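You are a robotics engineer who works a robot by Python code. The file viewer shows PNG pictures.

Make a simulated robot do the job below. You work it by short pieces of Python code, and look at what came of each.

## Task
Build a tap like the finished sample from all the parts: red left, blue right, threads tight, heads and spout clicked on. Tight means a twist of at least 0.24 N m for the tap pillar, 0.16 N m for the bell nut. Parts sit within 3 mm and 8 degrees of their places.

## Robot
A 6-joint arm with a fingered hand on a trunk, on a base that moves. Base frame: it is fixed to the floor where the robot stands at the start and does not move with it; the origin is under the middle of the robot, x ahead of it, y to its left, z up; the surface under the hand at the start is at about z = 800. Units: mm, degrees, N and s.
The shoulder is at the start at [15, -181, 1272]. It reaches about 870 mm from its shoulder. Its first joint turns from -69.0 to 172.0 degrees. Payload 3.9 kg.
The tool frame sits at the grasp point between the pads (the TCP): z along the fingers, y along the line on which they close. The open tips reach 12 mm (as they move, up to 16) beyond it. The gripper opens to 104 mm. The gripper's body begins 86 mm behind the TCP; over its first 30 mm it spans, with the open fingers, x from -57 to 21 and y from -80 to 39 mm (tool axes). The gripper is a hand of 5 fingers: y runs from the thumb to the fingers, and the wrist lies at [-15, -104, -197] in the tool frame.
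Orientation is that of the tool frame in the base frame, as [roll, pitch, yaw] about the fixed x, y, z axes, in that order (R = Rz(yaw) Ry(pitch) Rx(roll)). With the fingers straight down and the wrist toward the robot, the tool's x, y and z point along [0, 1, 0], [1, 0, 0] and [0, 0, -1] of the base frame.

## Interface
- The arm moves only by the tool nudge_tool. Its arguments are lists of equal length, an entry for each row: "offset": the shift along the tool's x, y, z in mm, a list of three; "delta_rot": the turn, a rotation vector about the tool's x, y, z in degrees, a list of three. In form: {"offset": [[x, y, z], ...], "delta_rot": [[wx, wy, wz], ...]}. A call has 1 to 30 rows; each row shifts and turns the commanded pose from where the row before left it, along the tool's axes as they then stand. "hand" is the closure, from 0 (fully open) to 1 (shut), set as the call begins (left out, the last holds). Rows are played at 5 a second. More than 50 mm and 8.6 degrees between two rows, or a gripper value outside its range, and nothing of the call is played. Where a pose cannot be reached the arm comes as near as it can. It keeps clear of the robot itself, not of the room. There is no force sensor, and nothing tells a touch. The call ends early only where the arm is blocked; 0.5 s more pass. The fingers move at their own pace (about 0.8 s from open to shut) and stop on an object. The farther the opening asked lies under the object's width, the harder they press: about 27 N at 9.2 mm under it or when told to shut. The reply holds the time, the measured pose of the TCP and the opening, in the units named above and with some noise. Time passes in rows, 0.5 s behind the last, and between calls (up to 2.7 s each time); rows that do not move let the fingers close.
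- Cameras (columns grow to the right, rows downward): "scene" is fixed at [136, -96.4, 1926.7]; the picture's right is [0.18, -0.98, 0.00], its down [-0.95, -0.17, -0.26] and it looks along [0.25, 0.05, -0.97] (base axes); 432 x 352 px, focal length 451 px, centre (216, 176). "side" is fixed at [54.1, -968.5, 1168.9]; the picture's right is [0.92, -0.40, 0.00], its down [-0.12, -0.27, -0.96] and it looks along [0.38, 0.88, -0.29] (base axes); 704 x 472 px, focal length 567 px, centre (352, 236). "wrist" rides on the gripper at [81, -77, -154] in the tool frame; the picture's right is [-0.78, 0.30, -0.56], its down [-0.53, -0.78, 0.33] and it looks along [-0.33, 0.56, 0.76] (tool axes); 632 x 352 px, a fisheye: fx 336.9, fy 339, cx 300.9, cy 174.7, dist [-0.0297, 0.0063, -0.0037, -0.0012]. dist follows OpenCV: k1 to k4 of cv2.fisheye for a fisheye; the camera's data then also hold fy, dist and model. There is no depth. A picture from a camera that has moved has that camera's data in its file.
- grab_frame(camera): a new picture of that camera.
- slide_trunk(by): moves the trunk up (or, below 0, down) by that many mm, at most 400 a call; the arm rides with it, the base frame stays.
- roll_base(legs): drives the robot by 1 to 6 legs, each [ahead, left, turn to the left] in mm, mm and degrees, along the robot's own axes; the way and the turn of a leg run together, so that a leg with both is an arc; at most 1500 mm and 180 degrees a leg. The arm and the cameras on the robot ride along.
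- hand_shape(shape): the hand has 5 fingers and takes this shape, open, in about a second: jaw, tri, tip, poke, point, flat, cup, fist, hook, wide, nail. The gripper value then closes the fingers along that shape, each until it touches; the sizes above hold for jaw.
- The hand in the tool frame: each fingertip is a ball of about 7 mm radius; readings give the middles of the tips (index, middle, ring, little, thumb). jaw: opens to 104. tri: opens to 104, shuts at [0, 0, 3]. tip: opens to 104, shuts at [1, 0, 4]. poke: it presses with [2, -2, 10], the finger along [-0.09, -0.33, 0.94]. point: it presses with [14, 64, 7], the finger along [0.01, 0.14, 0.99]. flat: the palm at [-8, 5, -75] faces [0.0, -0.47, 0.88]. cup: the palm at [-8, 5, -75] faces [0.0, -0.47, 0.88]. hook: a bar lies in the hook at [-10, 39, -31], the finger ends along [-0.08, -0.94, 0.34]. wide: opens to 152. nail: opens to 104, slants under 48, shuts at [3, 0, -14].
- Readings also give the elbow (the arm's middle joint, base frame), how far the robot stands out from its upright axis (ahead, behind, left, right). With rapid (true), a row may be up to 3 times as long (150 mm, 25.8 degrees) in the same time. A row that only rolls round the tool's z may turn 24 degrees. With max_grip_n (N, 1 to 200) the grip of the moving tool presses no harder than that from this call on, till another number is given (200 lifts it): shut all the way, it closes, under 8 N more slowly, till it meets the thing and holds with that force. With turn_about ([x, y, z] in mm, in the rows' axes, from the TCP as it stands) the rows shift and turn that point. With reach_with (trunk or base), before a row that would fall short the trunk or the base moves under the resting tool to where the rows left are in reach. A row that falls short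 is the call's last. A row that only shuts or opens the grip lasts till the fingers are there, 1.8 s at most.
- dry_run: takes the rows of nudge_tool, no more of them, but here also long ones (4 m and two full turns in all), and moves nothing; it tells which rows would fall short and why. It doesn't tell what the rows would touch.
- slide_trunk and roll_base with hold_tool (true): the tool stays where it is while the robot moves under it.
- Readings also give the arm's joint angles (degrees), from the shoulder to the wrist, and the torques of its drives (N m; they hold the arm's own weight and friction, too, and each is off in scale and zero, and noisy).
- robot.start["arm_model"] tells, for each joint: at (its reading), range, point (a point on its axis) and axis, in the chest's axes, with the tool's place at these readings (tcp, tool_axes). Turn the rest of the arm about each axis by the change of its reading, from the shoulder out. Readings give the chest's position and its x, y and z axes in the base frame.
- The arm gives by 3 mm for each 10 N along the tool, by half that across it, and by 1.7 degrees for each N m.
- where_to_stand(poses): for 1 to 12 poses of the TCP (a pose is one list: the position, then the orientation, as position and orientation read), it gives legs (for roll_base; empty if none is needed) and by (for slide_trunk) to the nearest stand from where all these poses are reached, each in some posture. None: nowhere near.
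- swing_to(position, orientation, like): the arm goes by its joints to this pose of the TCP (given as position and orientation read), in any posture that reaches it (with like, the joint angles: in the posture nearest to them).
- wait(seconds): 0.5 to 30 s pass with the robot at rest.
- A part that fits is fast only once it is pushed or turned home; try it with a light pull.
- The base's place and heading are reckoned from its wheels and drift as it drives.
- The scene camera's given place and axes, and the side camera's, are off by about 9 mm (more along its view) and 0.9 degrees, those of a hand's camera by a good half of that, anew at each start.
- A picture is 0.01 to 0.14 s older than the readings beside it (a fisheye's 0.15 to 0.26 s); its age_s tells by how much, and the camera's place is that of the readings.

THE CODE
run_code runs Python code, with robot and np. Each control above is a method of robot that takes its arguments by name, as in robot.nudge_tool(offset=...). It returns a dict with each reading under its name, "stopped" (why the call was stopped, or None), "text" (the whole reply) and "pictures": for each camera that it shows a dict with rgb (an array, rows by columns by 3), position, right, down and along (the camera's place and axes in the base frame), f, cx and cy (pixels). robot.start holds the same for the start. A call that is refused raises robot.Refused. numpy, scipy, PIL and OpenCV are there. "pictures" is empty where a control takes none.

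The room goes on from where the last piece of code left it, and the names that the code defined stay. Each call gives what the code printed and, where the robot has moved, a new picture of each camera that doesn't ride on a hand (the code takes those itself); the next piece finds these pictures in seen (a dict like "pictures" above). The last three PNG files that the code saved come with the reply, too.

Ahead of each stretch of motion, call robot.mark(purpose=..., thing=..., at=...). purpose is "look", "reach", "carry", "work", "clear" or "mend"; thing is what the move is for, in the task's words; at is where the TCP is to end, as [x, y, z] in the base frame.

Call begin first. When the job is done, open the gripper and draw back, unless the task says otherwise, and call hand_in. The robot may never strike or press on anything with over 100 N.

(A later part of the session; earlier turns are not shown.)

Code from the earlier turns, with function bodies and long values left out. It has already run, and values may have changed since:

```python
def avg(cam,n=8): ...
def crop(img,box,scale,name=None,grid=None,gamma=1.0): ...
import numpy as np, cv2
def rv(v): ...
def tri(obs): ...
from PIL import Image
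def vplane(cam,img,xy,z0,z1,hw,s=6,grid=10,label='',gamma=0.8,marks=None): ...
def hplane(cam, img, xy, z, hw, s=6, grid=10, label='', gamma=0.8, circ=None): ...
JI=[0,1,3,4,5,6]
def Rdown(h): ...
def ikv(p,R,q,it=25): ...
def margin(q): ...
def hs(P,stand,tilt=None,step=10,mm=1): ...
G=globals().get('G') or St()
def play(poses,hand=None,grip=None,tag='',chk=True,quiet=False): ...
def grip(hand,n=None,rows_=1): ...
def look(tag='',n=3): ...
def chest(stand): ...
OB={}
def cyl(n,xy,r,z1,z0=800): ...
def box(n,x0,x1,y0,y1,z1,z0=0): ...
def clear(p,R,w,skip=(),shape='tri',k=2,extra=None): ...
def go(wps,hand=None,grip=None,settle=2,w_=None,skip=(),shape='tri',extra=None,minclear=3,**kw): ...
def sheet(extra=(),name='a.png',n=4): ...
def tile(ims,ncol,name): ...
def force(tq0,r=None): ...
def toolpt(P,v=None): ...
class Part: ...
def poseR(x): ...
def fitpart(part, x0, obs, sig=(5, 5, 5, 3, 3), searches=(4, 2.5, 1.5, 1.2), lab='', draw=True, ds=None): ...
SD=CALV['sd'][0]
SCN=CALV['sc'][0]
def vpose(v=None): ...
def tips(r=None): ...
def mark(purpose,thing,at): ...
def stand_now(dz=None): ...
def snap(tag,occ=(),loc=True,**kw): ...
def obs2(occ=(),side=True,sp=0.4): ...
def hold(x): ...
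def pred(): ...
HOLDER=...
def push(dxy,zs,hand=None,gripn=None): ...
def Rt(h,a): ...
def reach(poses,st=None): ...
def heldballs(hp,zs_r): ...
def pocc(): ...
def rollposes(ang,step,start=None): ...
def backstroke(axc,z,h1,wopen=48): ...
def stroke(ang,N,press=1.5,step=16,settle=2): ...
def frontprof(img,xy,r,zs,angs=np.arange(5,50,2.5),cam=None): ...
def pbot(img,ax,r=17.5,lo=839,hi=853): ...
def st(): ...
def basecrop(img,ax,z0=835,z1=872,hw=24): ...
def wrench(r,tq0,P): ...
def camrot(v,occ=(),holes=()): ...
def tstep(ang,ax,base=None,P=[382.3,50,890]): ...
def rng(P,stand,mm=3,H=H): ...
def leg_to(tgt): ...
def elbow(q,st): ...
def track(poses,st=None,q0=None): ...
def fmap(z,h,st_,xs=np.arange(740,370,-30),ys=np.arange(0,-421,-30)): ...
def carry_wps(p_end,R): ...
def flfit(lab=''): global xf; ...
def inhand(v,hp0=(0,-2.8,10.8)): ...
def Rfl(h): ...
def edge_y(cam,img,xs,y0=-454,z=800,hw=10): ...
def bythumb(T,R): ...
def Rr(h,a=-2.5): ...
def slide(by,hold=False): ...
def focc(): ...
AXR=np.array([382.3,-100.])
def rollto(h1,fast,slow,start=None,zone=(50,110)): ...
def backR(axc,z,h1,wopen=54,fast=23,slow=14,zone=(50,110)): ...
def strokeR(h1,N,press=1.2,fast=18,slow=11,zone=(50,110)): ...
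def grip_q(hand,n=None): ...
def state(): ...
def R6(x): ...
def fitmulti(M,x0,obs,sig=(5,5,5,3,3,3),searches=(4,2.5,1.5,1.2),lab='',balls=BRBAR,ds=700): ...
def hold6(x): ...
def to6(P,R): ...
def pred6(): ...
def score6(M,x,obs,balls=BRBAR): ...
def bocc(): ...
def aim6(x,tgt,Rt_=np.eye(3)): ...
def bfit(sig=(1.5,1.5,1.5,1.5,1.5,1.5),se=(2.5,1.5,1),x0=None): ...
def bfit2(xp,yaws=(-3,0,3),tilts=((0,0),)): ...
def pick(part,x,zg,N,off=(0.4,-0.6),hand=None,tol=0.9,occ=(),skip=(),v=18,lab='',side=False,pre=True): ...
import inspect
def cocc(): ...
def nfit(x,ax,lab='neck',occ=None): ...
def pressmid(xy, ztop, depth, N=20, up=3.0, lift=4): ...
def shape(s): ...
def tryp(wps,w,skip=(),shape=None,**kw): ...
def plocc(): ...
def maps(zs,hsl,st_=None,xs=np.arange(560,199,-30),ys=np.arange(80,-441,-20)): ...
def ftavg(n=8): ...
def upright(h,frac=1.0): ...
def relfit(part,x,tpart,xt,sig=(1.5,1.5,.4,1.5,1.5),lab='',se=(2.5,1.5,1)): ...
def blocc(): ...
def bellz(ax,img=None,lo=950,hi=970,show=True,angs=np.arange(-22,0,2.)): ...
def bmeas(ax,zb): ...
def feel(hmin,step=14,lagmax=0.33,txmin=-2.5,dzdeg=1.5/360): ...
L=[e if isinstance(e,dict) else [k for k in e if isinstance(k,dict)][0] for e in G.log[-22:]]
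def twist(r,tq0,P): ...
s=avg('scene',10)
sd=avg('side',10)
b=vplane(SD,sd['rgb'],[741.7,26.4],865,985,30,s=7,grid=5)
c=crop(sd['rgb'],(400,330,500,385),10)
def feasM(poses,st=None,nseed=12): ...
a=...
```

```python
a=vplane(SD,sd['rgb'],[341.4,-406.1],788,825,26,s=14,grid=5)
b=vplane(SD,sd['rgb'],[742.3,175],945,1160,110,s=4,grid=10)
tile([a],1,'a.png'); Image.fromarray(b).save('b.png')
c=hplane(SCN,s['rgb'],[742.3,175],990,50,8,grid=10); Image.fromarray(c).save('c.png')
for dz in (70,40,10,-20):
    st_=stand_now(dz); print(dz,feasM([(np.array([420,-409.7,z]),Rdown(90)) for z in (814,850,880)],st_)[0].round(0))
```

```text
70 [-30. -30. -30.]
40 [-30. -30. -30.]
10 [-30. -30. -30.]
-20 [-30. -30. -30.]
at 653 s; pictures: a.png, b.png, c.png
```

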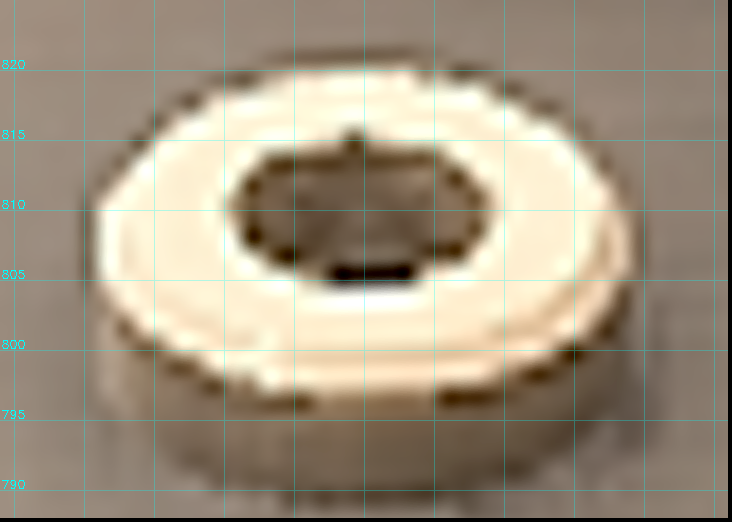

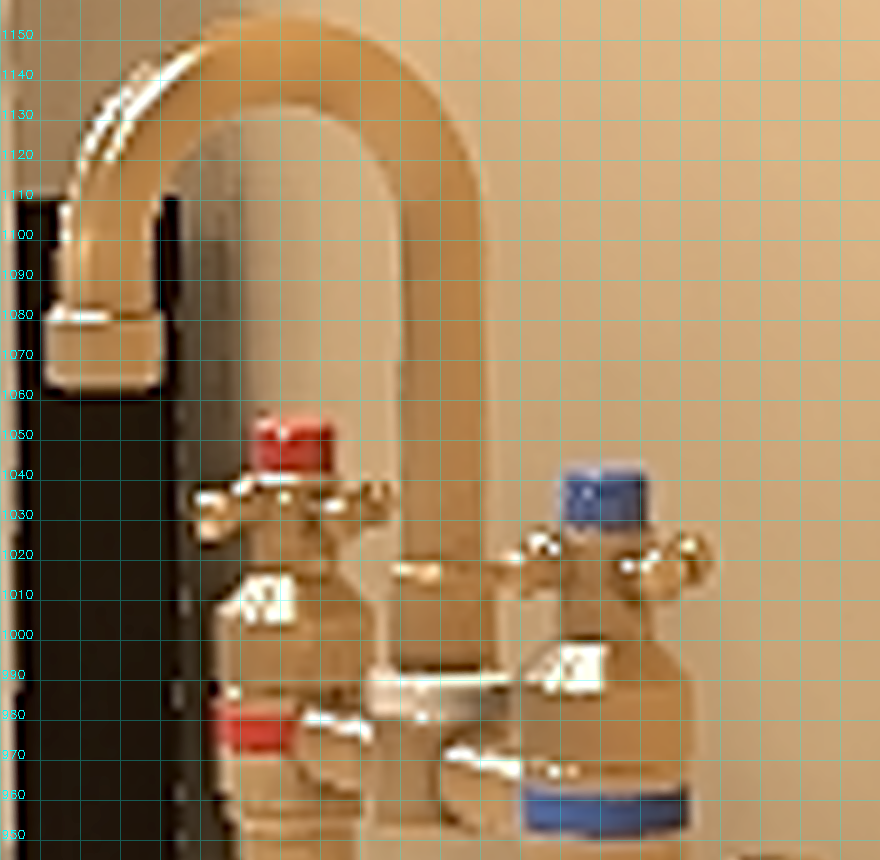

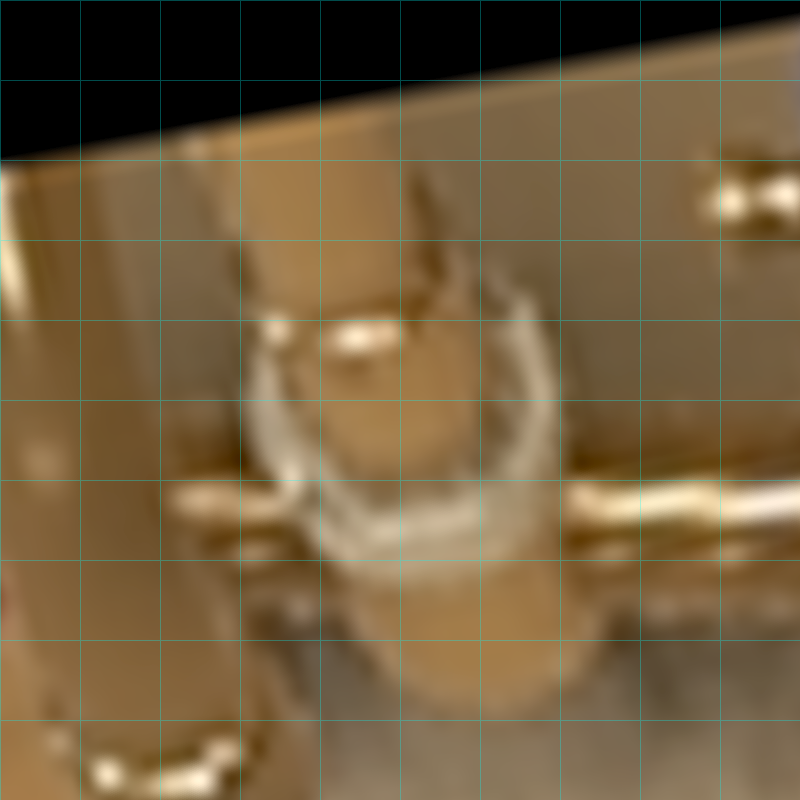

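```python
print(hs([382.3,-25,951],stand_now()),hs([382.3,-25,990],stand_now()))
for h in (-90,-75,-60,-45,-30): print(h,clear([341.4,-406.1,811],Rdown(h),48,('ring','table'),'tri',3),reach([([341.4,-406.1,z],Rdown(h)) for z in (811,850,890)])[0])
for h in (10,20,40,60): print(h,clear([382.3,-25,951],Rdown(h),45,('brC','brC.p'),'tri',3),reach([([382.3,-25,z],Rdown(h)) for z in (951,990)])[0])
wps=[([382,-101,1000],Rdown(4)),([420,-150,1008],Rdown(-12)),([430,-260,940],Rdown(-45)),([375,-370,875],Rdown(-65)),([341.4,-406.1,845],Rdown(-70))]
P=tryp(wps,50,('bellR.i','ring'),blend=25)
```

```text
[(0, 110)] [(0, 100)]
-90 [(12.3, 'nbtable'), (29.6, 'spray'), (30.5, 'spout')] [34. 29. 24.]
-75 [(18.8, 'nbtable'), (21.2, 'spray'), (38.9, 'spout')] [34. 27. 18.]
-60 [(11.1, 'nbtable'), (12.7, 'spray'), (48.1, 'spout')] [30. 22.  7.]
-45 [(3.6, 'spray'), (8.5, 'nbtable'), (56.9, 'spout')] [ 26.  16. -20.]
-30 [(-7.3, 'spray'), (15.1, 'nbtable'), (48.5, 'spout')] [ 23.  10. -20.]
10 [(17.0, 'bridge.bar'), (18.2, 'bellR.i'), (19.7, 'cartB.i')] [ 9. 10.]
20 [(14.3, 'bridge.bar'), (22.3, 'bellR.i'), (23.2, 'cartB.i')] [14. 16.]
40 [(8.7, 'bridge.bar'), (24.6, 'brR'), (26.7, 'brR.n')] [23. 19.]
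60 [(3.8, 'bridge.bar'), (14.0, 'brR.n'), (14.4, 'brR')] [27. 23.]
15 q2 [25. 27. 30. 31. 33. 34. 35. 36. 36. 40. 43. 45. 47. 48. 48.] 
margin [19. 16. 18. 22. 25. 28. 29. 29. 30. 32. 32. 30. 28. 27. 27.] err 0.0
[(10.4, 'brB.n'), (10.6, 'brB'), (12.8, 'cartB.i')]
at 653 s; pictures: none, as the robot has not moved
```

```python
RING=Part([(9.5,0),(18.3,0),(19,0.7),(19,8),(17,10),(9.5,10)],circ=[(18.8,0.3),(19,8),(17,10),(9.5,10)],sil=[((19,1),(19,7.6))])
mark('clear','bell nut',[382,-101,1000])
play([(G.pc,G.Rc),(G.pc+[0,0,2],G.Rc)],hand=1-50/104,chk=False,quiet=True)
mark('reach','white ring',[341.4,-406.1,811])
wps=[([382,-101,1003],Rdown(4)),([420,-150,1010],Rdown(-12)),([430,-260,940],Rdown(-48)),([375,-370,875],Rdown(-70)),([341.4,-406.1,843],Rdown(-75))]
go(wps,hand=1-50/104,skip=('bellR.i','ring'),blend=20,settle=3)
snap('ring',loc=False); xr=fitpart(RING,np.r_[341.4,-406.1,800,0,0],obs2((),False),sig=(5,5,.6,.2,.2),searches=(5,3,2,1.5,1),lab='ring'); sheet(); print(toolpt(xr[:3]),G.r['fingertips'])
crop(G.v['rgb'],(0,0,632,352),2,'b.png')
```

```text
clear [(10.5, 'brB.n'), (12.2, 'brB'), (13.3, 'cartB.i')] 15
t 658.6 p [ 339.3 -403.8  844.8] h -74.9 z-ax [-0.002, 0.001, -1.0] w 50.6 | p-cmd [-2.1  2.3  1.8] rot [0.07 0.12 0.07] | 
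tool W [ 340.08 -403.98  845.99] -cmd [-1.3  2.1  3. ]
ring pose [ 339.21 -404.23  800.33   -0.01    0.01] sd [0.19 0.27 0.51 0.2  0.2 ] n [190]
[-0.89  0.05 45.66] [[7.9, 32.1, 4.3], [-9.4, 31.6, 3.8], [-24.9, -7.3, -55.3], [-36.3, -8.0, -62.2], [0.5, -34.1, 3.0]]
at 659 s; pictures: scene, side, a.png, b.png
```

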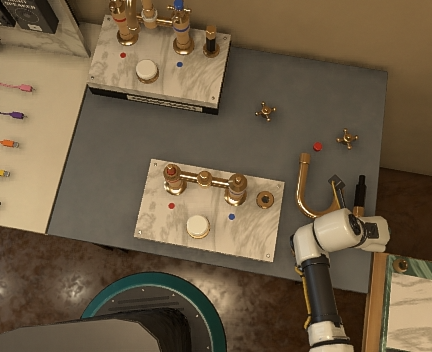

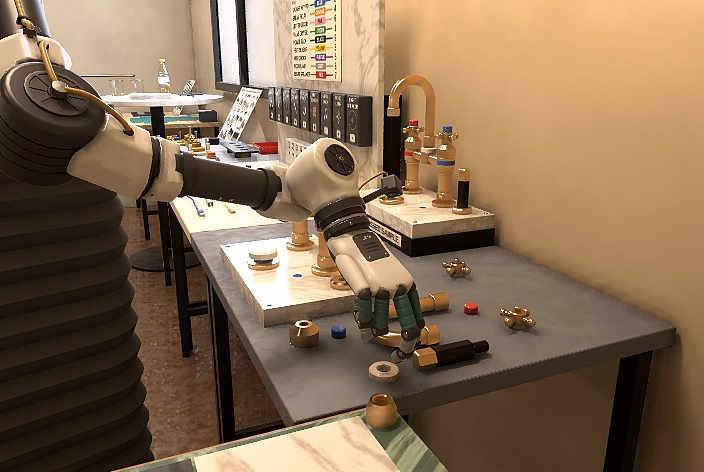

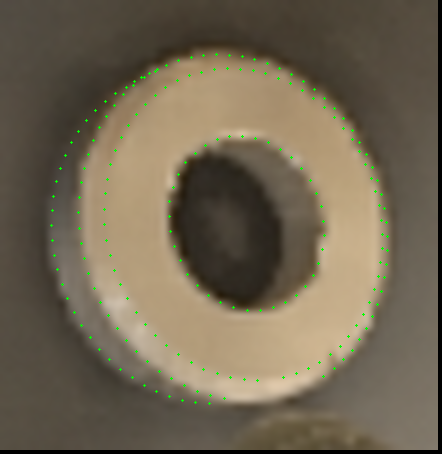

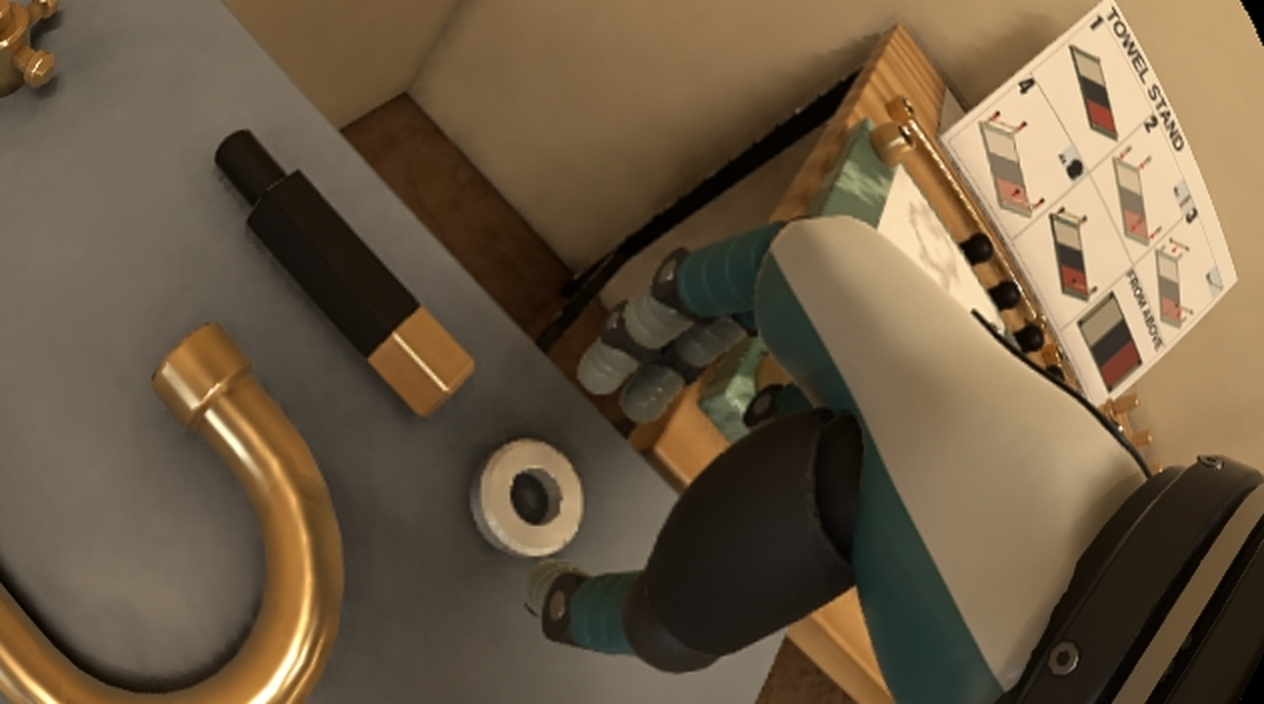

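```python
RING=Part([(9.6,0),(18.7,0),(19.4,0.7),(19.4,8),(17.2,10),(9.6,10)],circ=[(19.2,0.3),(19.4,8),(17.2,10),(9.6,10)],sil=[((19.4,1),(19.4,7.6))])
G.tq0=np.array(G.r['joint torques'])
p,R=vpose(); Rg=Rr(-75,-0.8); pc=np.r_[xr[:2],814.0]-(p-G.pc)+Rg@[0.3,1.8,0]
go([(pc+[0,0,10],Rg),(pc,Rg)],hand=1-47/104,skip=('ring','table'),v=18,blend=6,settle=3,minclear=0)
snap('ring',loc=False); xr=fitpart(RING,xr,obs2((),False),sig=(3,3,1.5,.2,.2),searches=(3,2,1.5,1),lab='ring'); sheet([vplane(SD,G.sd['rgb'],xr[:2],785,835,45,s=7)]); print(toolpt(xr[:3]).round(2),tips()[[0,1,4]].round(1),force(G.tq0).round(1))
```

```text
clear [(17.4, 'nbtable'), (22.1, 'spray'), (40.2, 'spout')] 4
t 660.1 p [ 339.3 -406.4  812.5] h -75.0 z-ax [0.0, -0.014, -1.0] w 46.9 | p-cmd [-2.   1.6  1.4] rot [-0.05  0.19 -0.03] | 
tool W [ 340.18 -406.07  812.67] -cmd [-1.1  1.9  1.6]
ring pose [ 338.62 -404.76  799.48    0.02   -0.03] sd [0.23 0.36 0.61 0.19 0.2 ] n [203]
[-1.12 -1.81 13.17] [[ 355.1 -432.6  809. ]
 [ 338.9 -438.4  809. ]
 [ 332.6 -376.3  809.5]] [ 1.2 -2.8 -2.7]
at 660 s; pictures: scene, side, a.png
```

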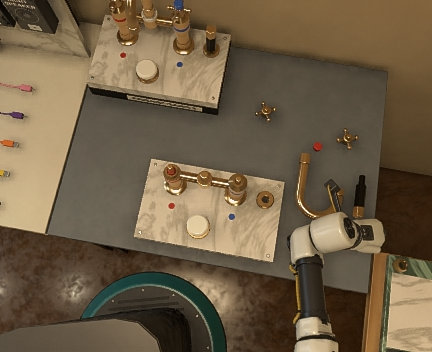

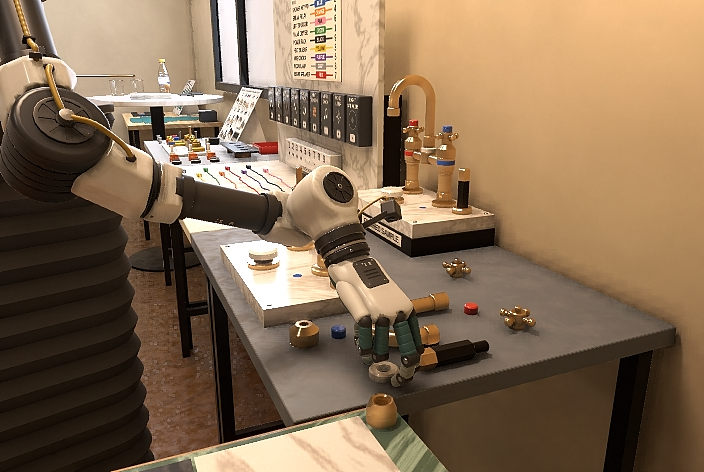

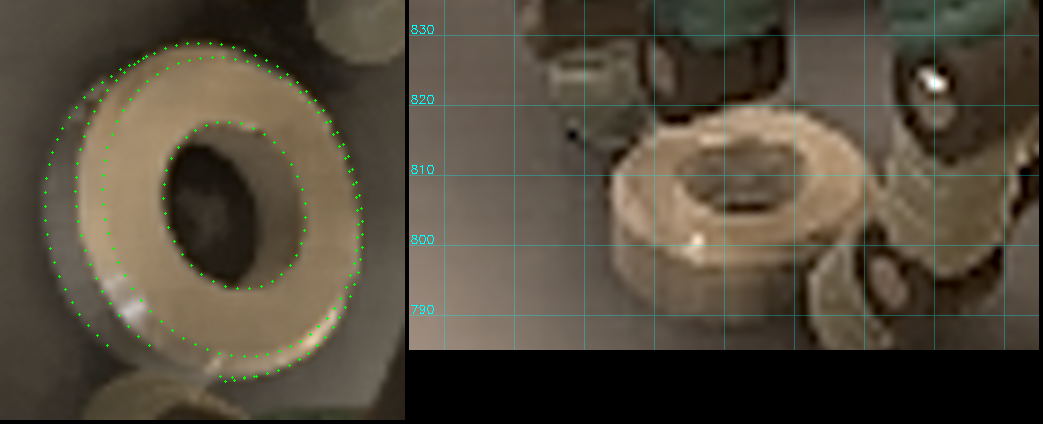

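```python
p=G.pc+G.Rc@[-0.5,-0.3,2.2]
play([(p,G.Rc)]*3,chk=False); look('ring'); G.v.pop('cam',None); tz=tips()[[0,1,4],2]; print(tz.round(1),force(G.tq0).round(1))
if tz.mean()>807.7: p=p-[0,0,tz.mean()-807.0]; play([(p,G.Rc)]*2,chk=False)
grip(1.0,8)
snap('ring',loc=False); xr=fitpart(RING,xr,obs2((),False),sig=(3,3,1.0,2,2),searches=(3,2,1.5,1),lab='ring'); hold(xr); sheet([vplane(SD,G.sd['rgb'],xr[:2],785,835,45,s=7)]); tp=((tips()[[0,1,4]]-xr[:3])@poseR(xr)); print(G.r['width'],tp.round(1),np.hypot(*tp[:,:2].T).round(1),force(G.tq0).round(1))
```

```text
t 660.9 p [ 339.  -406.7  812.1] h -75.0 z-ax [-0.001, -0.015, -1.0] w 46.9 | p-cmd [-1.8  1.1  3.2] rot [-0.08  0.29 -0.03] | 
[807.5 807.6 807.9] [ 0.8 -2.2 -1.2]
t 662.3 p [ 339.1 -406.5  812.2] h -75.0 z-ax [0.0, -0.014, -1.0] w 30.2 | p-cmd [-1.7  1.3  3.3] rot [-0.05  0.19 -0.03] | 
tool W [ 338.54 -406.56  811.26] -cmd [-2.2  1.3  2.4]
ring pose [ 338.26 -404.45  799.22    0.65   -0.22] sd [0.32 0.54 0.76 0.81 0.94] n [167]
in hand [ 0.34 -2.26 12.  ] [-0.01  0.02 -1.  ]
30.2 [[ 14.4 -19.7   8.3]
 [ -4.2 -24.3   8.6]
 [ -6.2  22.3   8.5]] [24.4 24.6 23.1] [ 1. -2. -1.]
at 662 s; pictures: scene, side, a.png
```

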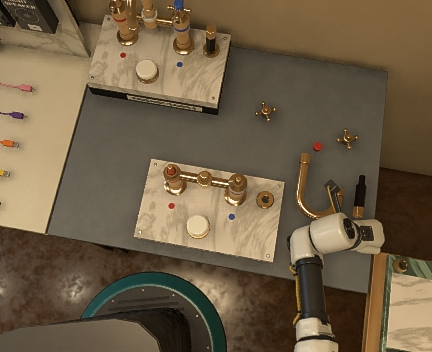

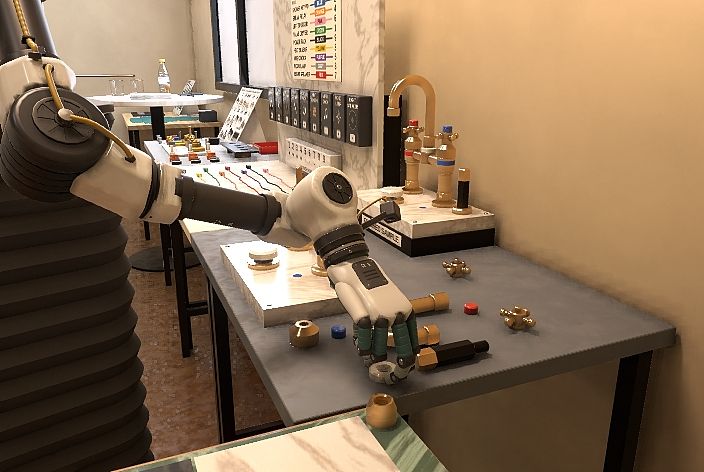

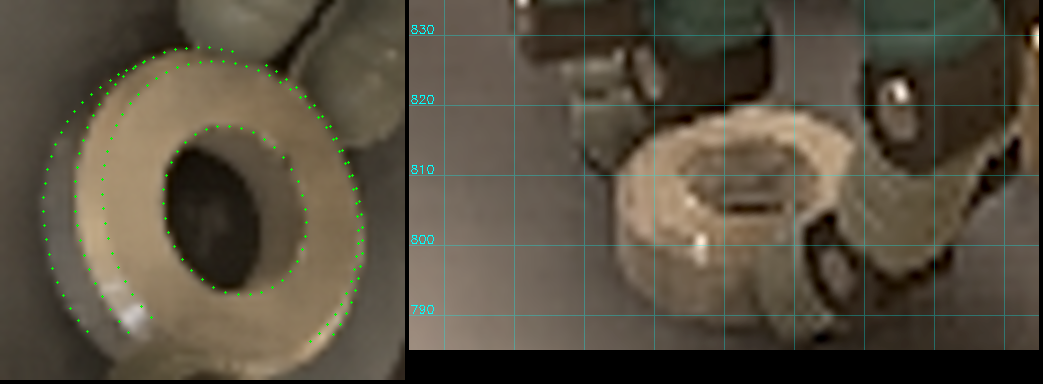

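```python
OB.pop('ring')
mark('carry','white ring',[382.3,-25,951])
play([(G.pc+[0,0,z],G.Rc) for z in (2,6,11,14,14,14,14)],chk=False)
snap('ring',loc=False); xr=fitpart(RING,pred(),obs2((),False),sig=(2,2,1.5,2,2),searches=(3,2,1.5,1),lab='ring'); hold(xr); sheet([vplane(SD,G.sd['rgb'],xr[:2],795,845,45,s=7)]); tp=((tips()[[0,1,4]]-xr[:3])@poseR(xr)); print(G.r['width'],tp.round(1))
```

```text
t 664.2 p [ 338.1 -407.2  828.2] h -75.0 z-ax [-0.001, -0.015, -1.0] w 1.1 | p-cmd [-2.7  0.7  5.3] rot [-0.08  0.29 -0.03] | 
tool W [ 337.99 -405.41  826.56] -cmd [-2.7  2.5  3.7]
ring pose [ 337.85 -403.53  814.6     0.49   -0.07] sd [0.64 0.79 1.27 1.54 1.84] n [61]
in hand [ 0.4  -2.02 11.93] [-0.01  0.02 -1.  ]
1.1 [[10.2 -5.5  7.7]
 [-7.3 -9.8  7.9]
 [-3.1  8.8  8.9]]
at 664 s; pictures: scene, side, a.png
```

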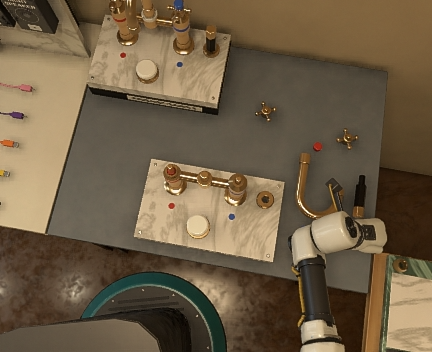

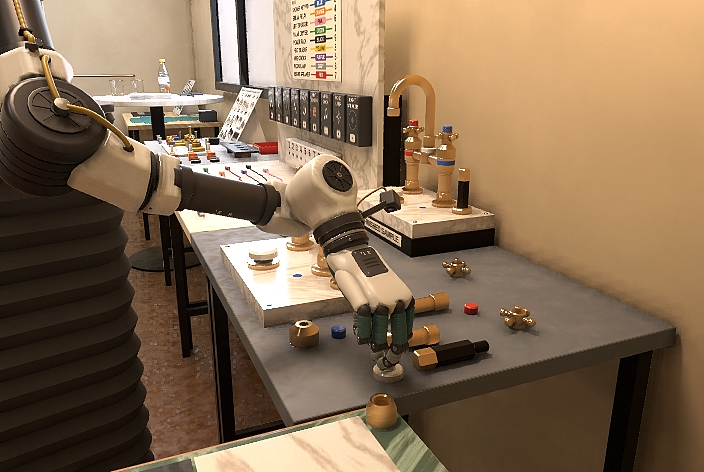

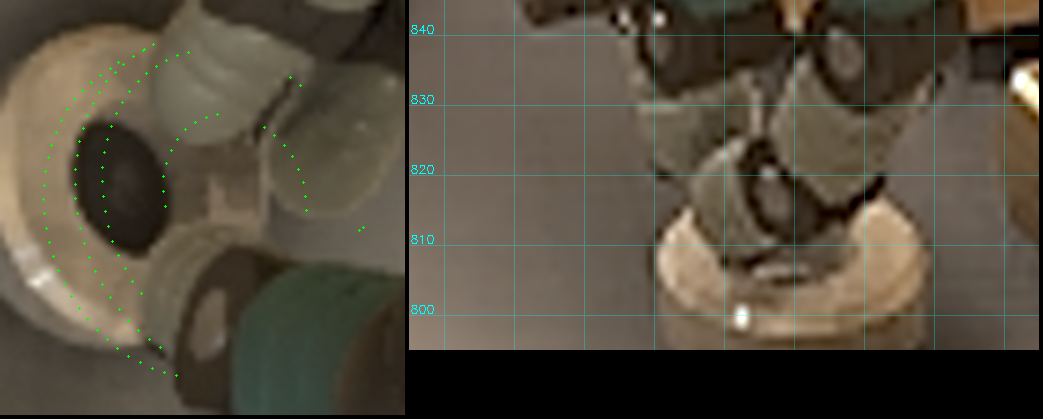

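```python
mark('mend','white ring',[341,-405,811])
p=G.pc+[1,0,14]; play([(G.pc+[0,0,6],Rr(-75,-0.4)),(p,Rdown(-75))],hand=0.6,chk=False,quiet=True)
shape('nail'); print(G.r['fingertips'])
play([(G.pc,G.Rc)]*3,hand=1-48/104,grip=5,chk=False); print(G.r['fingertips'])
snap('ring',loc=False); xr=fitpart(RING,np.r_[342,-404,800,0,0],obs2((),False),sig=(5,5,.6,.2,.2),searches=(5,3,2,1.5,1),lab='ring'); print(toolpt(xr[:3]))
sheet([vplane(SD,G.sd['rgb'],xr[:2],790,890,55,s=6)]); crop(G.v['rgb'],(200,130,400,330),5,'b.png')
```

```text
t 666.6 p [ 340.  -407.   840.4] h -74.9 z-ax [-0.002, -0.004, -1.0] w 97.1 | p-cmd [-1.8  0.9  3.5] rot [-0.25  0.14  0.07] | 
[[1.4, 56.8, 2.7], [-9.5, -5.0, -43.3], [-25.4, -6.9, -54.4], [-35.9, -7.5, -62.3], [-0.3, -58.9, 2.7]]
t 669.2 p [ 340.  -407.1  840.5] h -74.9 z-ax [-0.002, -0.004, -1.0] w 48.3 | p-cmd [-1.8  0.8  3.6] rot [-0.25  0.14  0.07] | 
[[0.7, 31.2, -13.8], [-9.3, -3.8, -47.0], [-25.4, -6.9, -54.4], [-35.7, -7.6, -60.7], [0.5, -30.9, -13.3]]
tool W [ 340.27 -406.33  839.18] -cmd [-1.5  1.5  2.3]
ring pose [ 344.31 -405.89  799.78    0.04   -0.01] sd [0.17 0.27 0.51 0.2  0.2 ] n [206]
[ 4.14  0.46 39.39]
at 669 s; pictures: scene, side, a.png, b.png
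```

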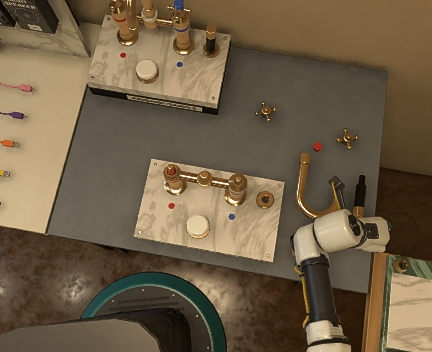

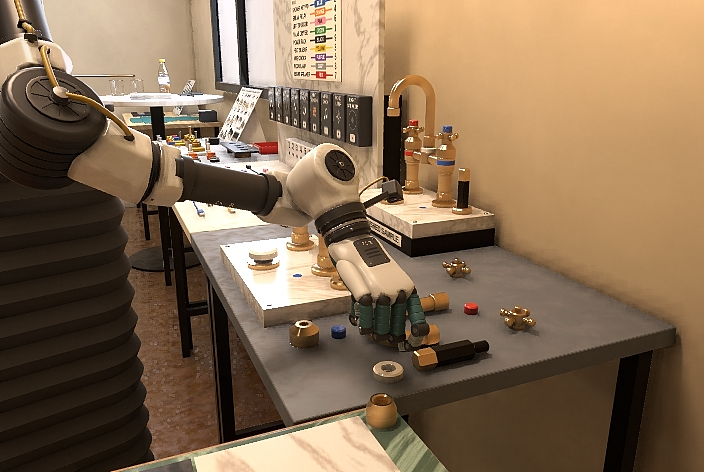

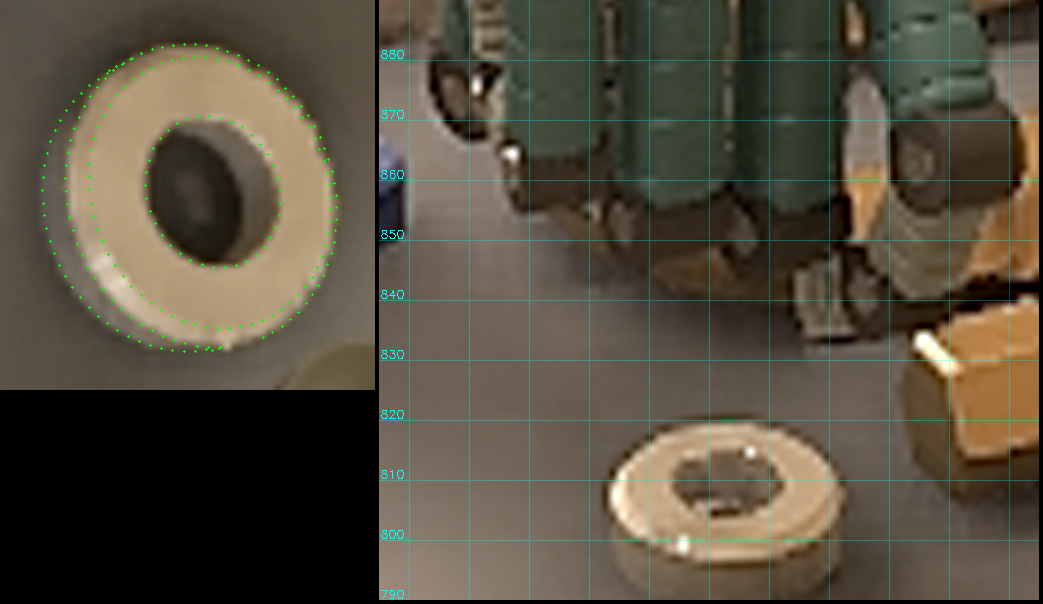

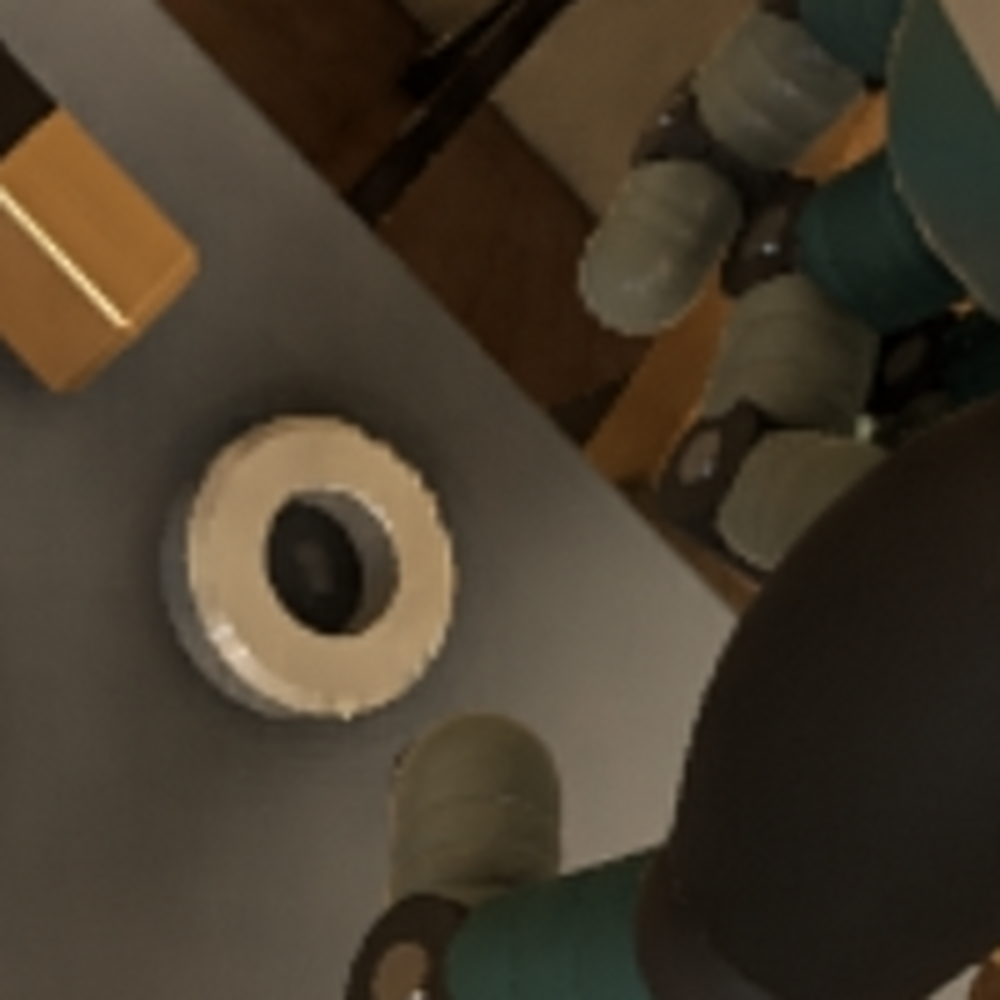

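```python
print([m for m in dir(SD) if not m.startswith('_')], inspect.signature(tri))
sd=G.sd
crop(sd['rgb'],(300,370,460,472),7,'a.png',grid=10); crop(s['rgb'],(360,235,432,300),12,'b.png',grid=10)
```

```text
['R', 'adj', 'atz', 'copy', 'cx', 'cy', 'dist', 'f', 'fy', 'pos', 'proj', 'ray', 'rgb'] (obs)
at 669 s; pictures: a.png, b.png
```

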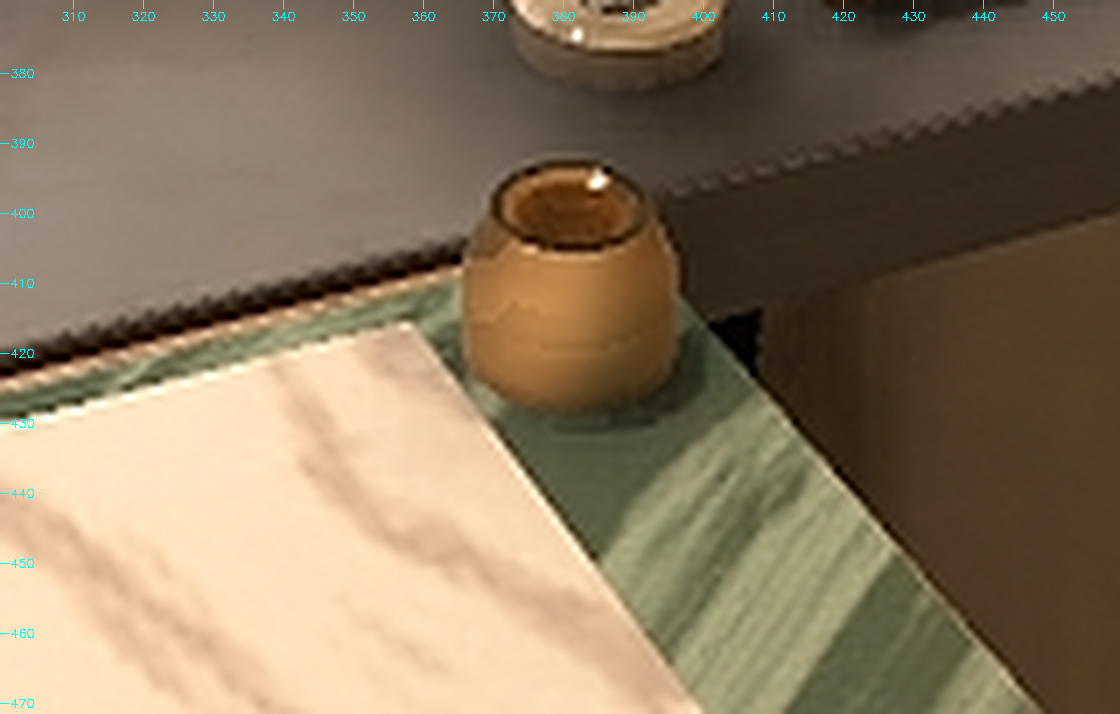

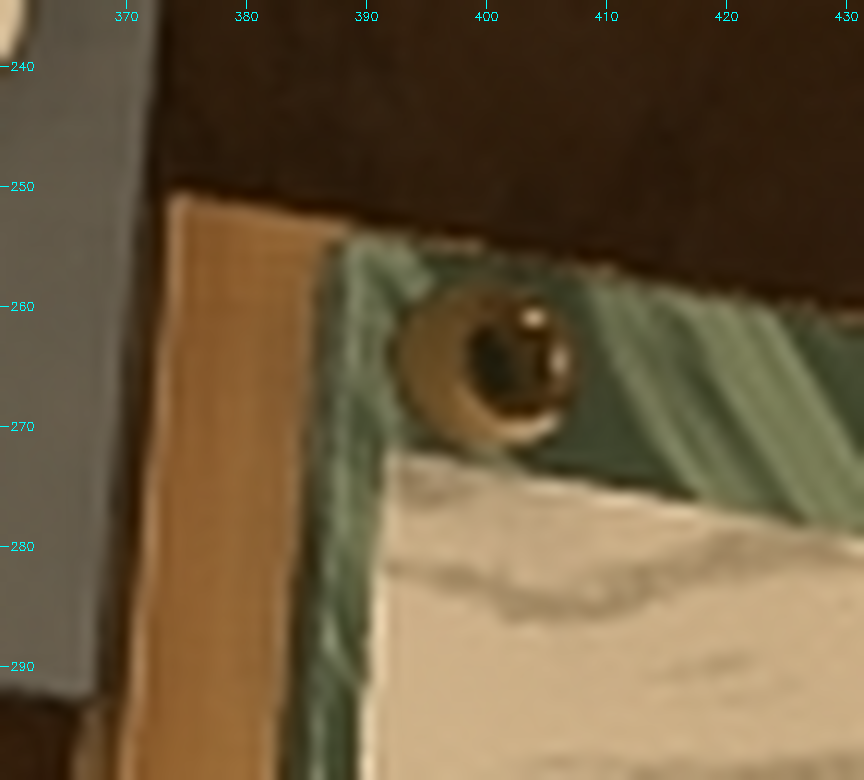

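```python
def tri2(a,b):
    A=np.zeros((3,3)); B=np.zeros(3)
    for c,uv in ((SD,a),(SCN,b)):
        d=np.array(c.ray(np.array(uv,float))).reshape(-1)[-3:]; d=d/np.linalg.norm(d); M=np.eye(3)-np.outer(d,d); A+=M; B+=M@c.pos
    return np.linalg.solve(A,B).round(1)
print('cup top',tri2((380.8,399),(402.7,264.3)),'marble corner',tri2((358,415.5),(391.7,272)))
print(SCN.atz(np.array([373.7,250.7]),800),SCN.atz(np.array([388.7,254.]),816))
```

```text
cup top [ 283.7 -516.   844.5] marble corner [ 264.3 -500.9  820.5]
[ 310.44 -460.61  800.  ] [ 306.53 -491.95  816.  ]
at 669 s; pictures: none, as the robot has not moved
```

```python
box('nbtable',-300,312,-1200,-460,802); box('nbboard',-300,308,-1200,-490,822); cyl('nbcup',[283.7,-516],17,846)
G.tq0=np.array(G.r['joint torques']); e0=G.p-G.pc
p=G.pc+G.Rc@[3.1,0.4,0]
play([(p+[0,0,-z],G.Rc) for z in (6,18,30,38,41,41,41)],chk=True)
snap('ring',loc=False); xr=fitpart(RING,xr,obs2((),False),sig=(3,3,1.5,.2,.2),searches=(3,2,1.5,1),lab='ring'); print(toolpt(xr[:3]).round(2),tips()[[0,4]].round(1),force(G.tq0).round(1),(G.p-G.pc-e0).round(1),G.r['fingertips'][::4])
sheet([vplane(SD,G.sd['rgb'],xr[:2],780,850,55,s=6)]); crop(G.v['rgb'],(200,130,400,330),5,'b.png')
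```

```text
t 670.7 p [ 343.8 -406.9  801.1] h -74.9 z-ax [-0.003, -0.001, -1.0] w 48.3 | p-cmd [-1.1  0.6  5.2] rot [-0.05  0.19  0.07] | 
tool W [ 344.4  -405.19  799.26] -cmd [-0.4  2.3  3.4]
ring pose [ 344.03 -405.36  799.51    0.04   -0.03] sd [0.22 0.35 0.55 0.19 0.2 ] n [213]
[-0.4   0.08 -0.26] [[ 353.2 -435.1  813. ]
 [ 336.9 -375.2  812.6]] [ 0.2 -1.3 -1.2] [ 0.7 -0.2  1.6] [[0.7, 31.2, -13.8], [0.5, -30.9, -13.3]]
at 671 s; pictures: scene, side, a.png, b.png
```

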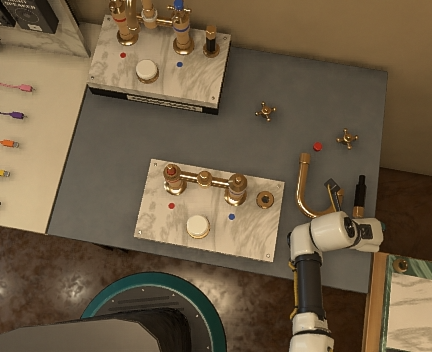

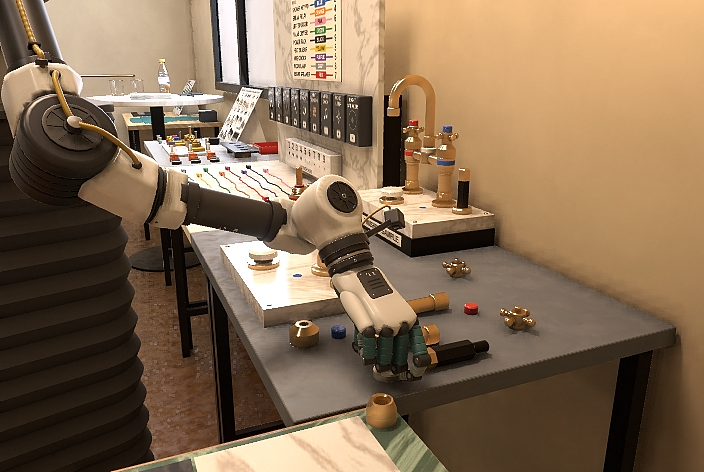

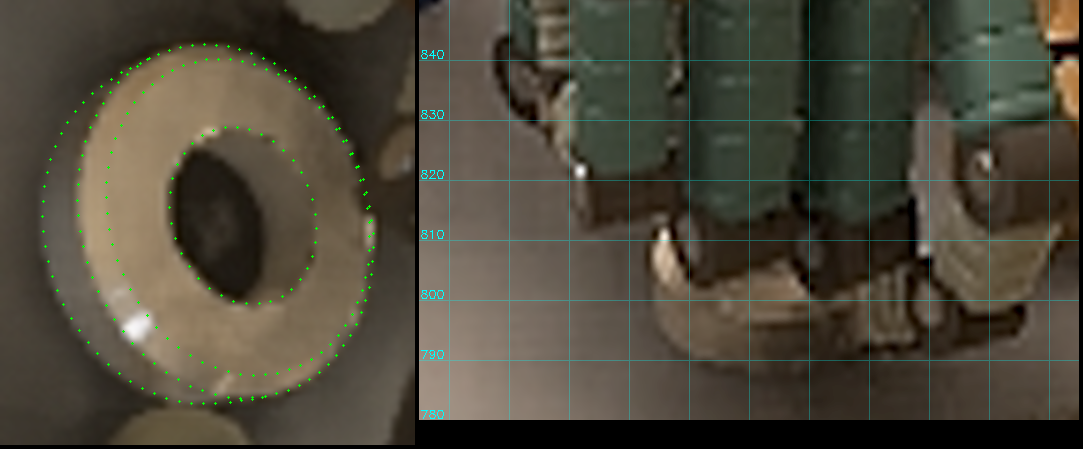

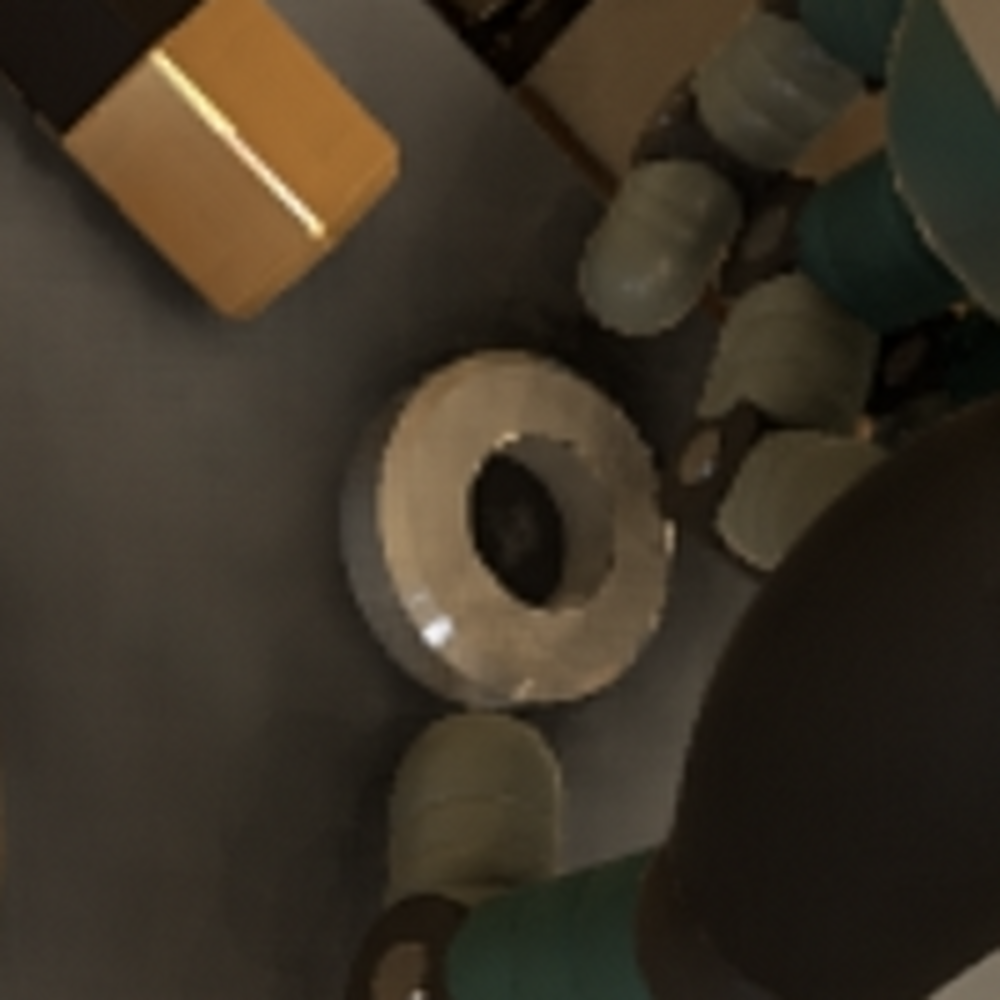

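```python
push((G.Rc@[-1.1,0,0])[:2],[2,4,6,7,7,7])
snap('ring',loc=False); xr=fitpart(RING,xr,obs2((),False),sig=(3,3,1.5,.2,.2),searches=(3,2,1.5,1),lab='ring'); print(toolpt(xr[:3]).round(2),tips()[[0,4]].round(1),G.r['fingertips'][::4])
sheet([vplane(SD,G.sd['rgb'],xr[:2],780,850,55,s=6)])
```

```text
t 672.2 p [ 342.5 -406.6  793.3] h -74.9 z-ax [-0.002, 0.001, -1.0] w 47.6 | p-cmd [-1.3  1.2  4.4] rot [0.07 0.12 0.07] | 
force [-0.2  0.2  3.9] give [-0.2  0.6 -0.8]
tool W [ 342.23 -406.39  794.26] -cmd [-1.5  1.4  5.4]
ring pose [ 342.84 -406.57  800.64    0.04   -0.04] sd [0.22 0.35 0.53 0.19 0.19] n [202]
[ 0.52  0.33 -6.38] [[ 351.  -436.3  808. ]
 [ 334.2 -376.2  808.2]] [[0.7, 31.2, -13.8], [0.0, -31.3, -13.9]]
at 672 s; pictures: scene, side, a.png
```

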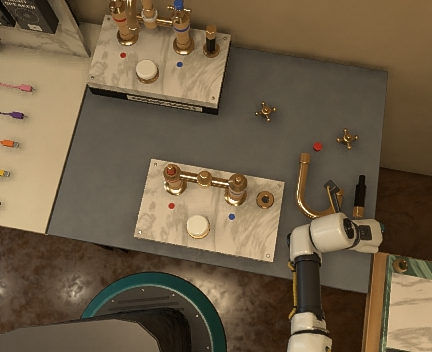

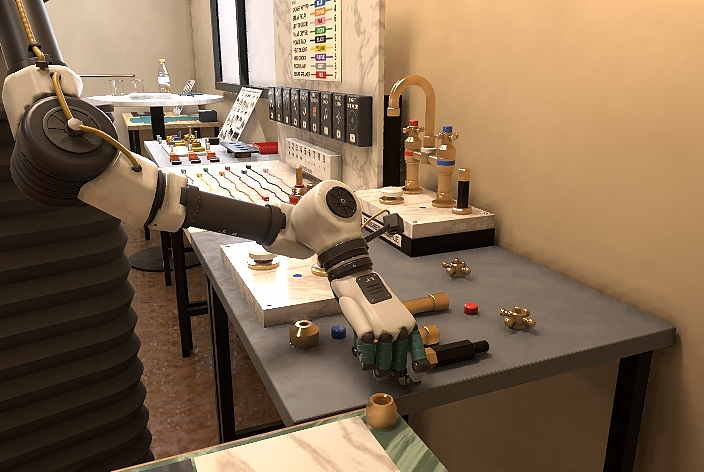

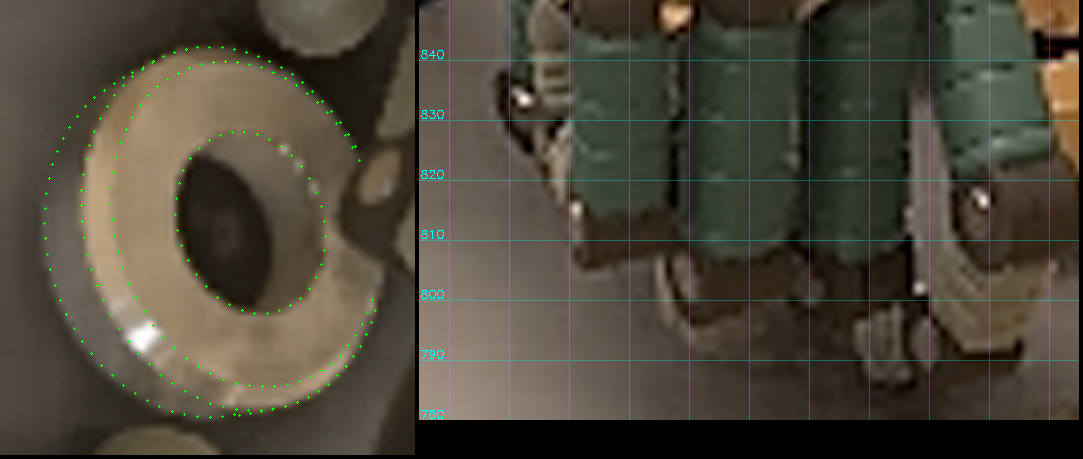

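```python
grip(1.0,5); print(G.r['fingertips'][::4])
mark('carry','white ring',[382.3,-25,955])
play([(G.pc+[0,0,z],G.Rc) for z in (8,16,24,24,24)],chk=False); print(G.r['fingertips'][::4])
snap('ring',loc=False); p,R=vpose(); x0=np.r_[p+R@[0.5,0,-7],0,0]; xr=fitpart(RING,x0,obs2((),False),sig=(3,3,2,4,4),searches=(4,3,2,1.5,1),lab='ring'); hold(xr)
sheet([vplane(SD,G.sd['rgb'],xr[:2],790,860,55,s=6)]); crop(G.v['rgb'],(200,130,400,330),5,'b.png')
```

```text
t 673.8 p [ 342.4 -406.   792.8] h -74.9 z-ax [-0.002, -0.0, -1.0] w 32.6 | p-cmd [-1.4  1.8  3.9] rot [-0.03  0.1   0.07] | 
[[2.0, 22.2, -14.3], [1.2, -24.9, -15.0]]
t 674.9 p [ 343.6 -406.7  815.3] h -74.9 z-ax [-0.003, -0.001, -1.0] w 31.6 | p-cmd [-0.2  1.1  2.4] rot [-0.05  0.19  0.07] | 
[[2.0, 22.2, -14.3], [1.2, -24.9, -15.0]]
tool W [ 343.22 -404.89  814.2 ] -cmd [-0.6  2.9  1.4]
ring pose [ 344.62 -403.93  820.95    1.11   -0.97] sd [0.34 0.56 0.71 0.81 0.91] n [184]
in hand [ 1.58 -0.58 -6.75] [-0.03  0.01 -1.  ]
at 675 s; pictures: scene, side, a.png, b.png
```

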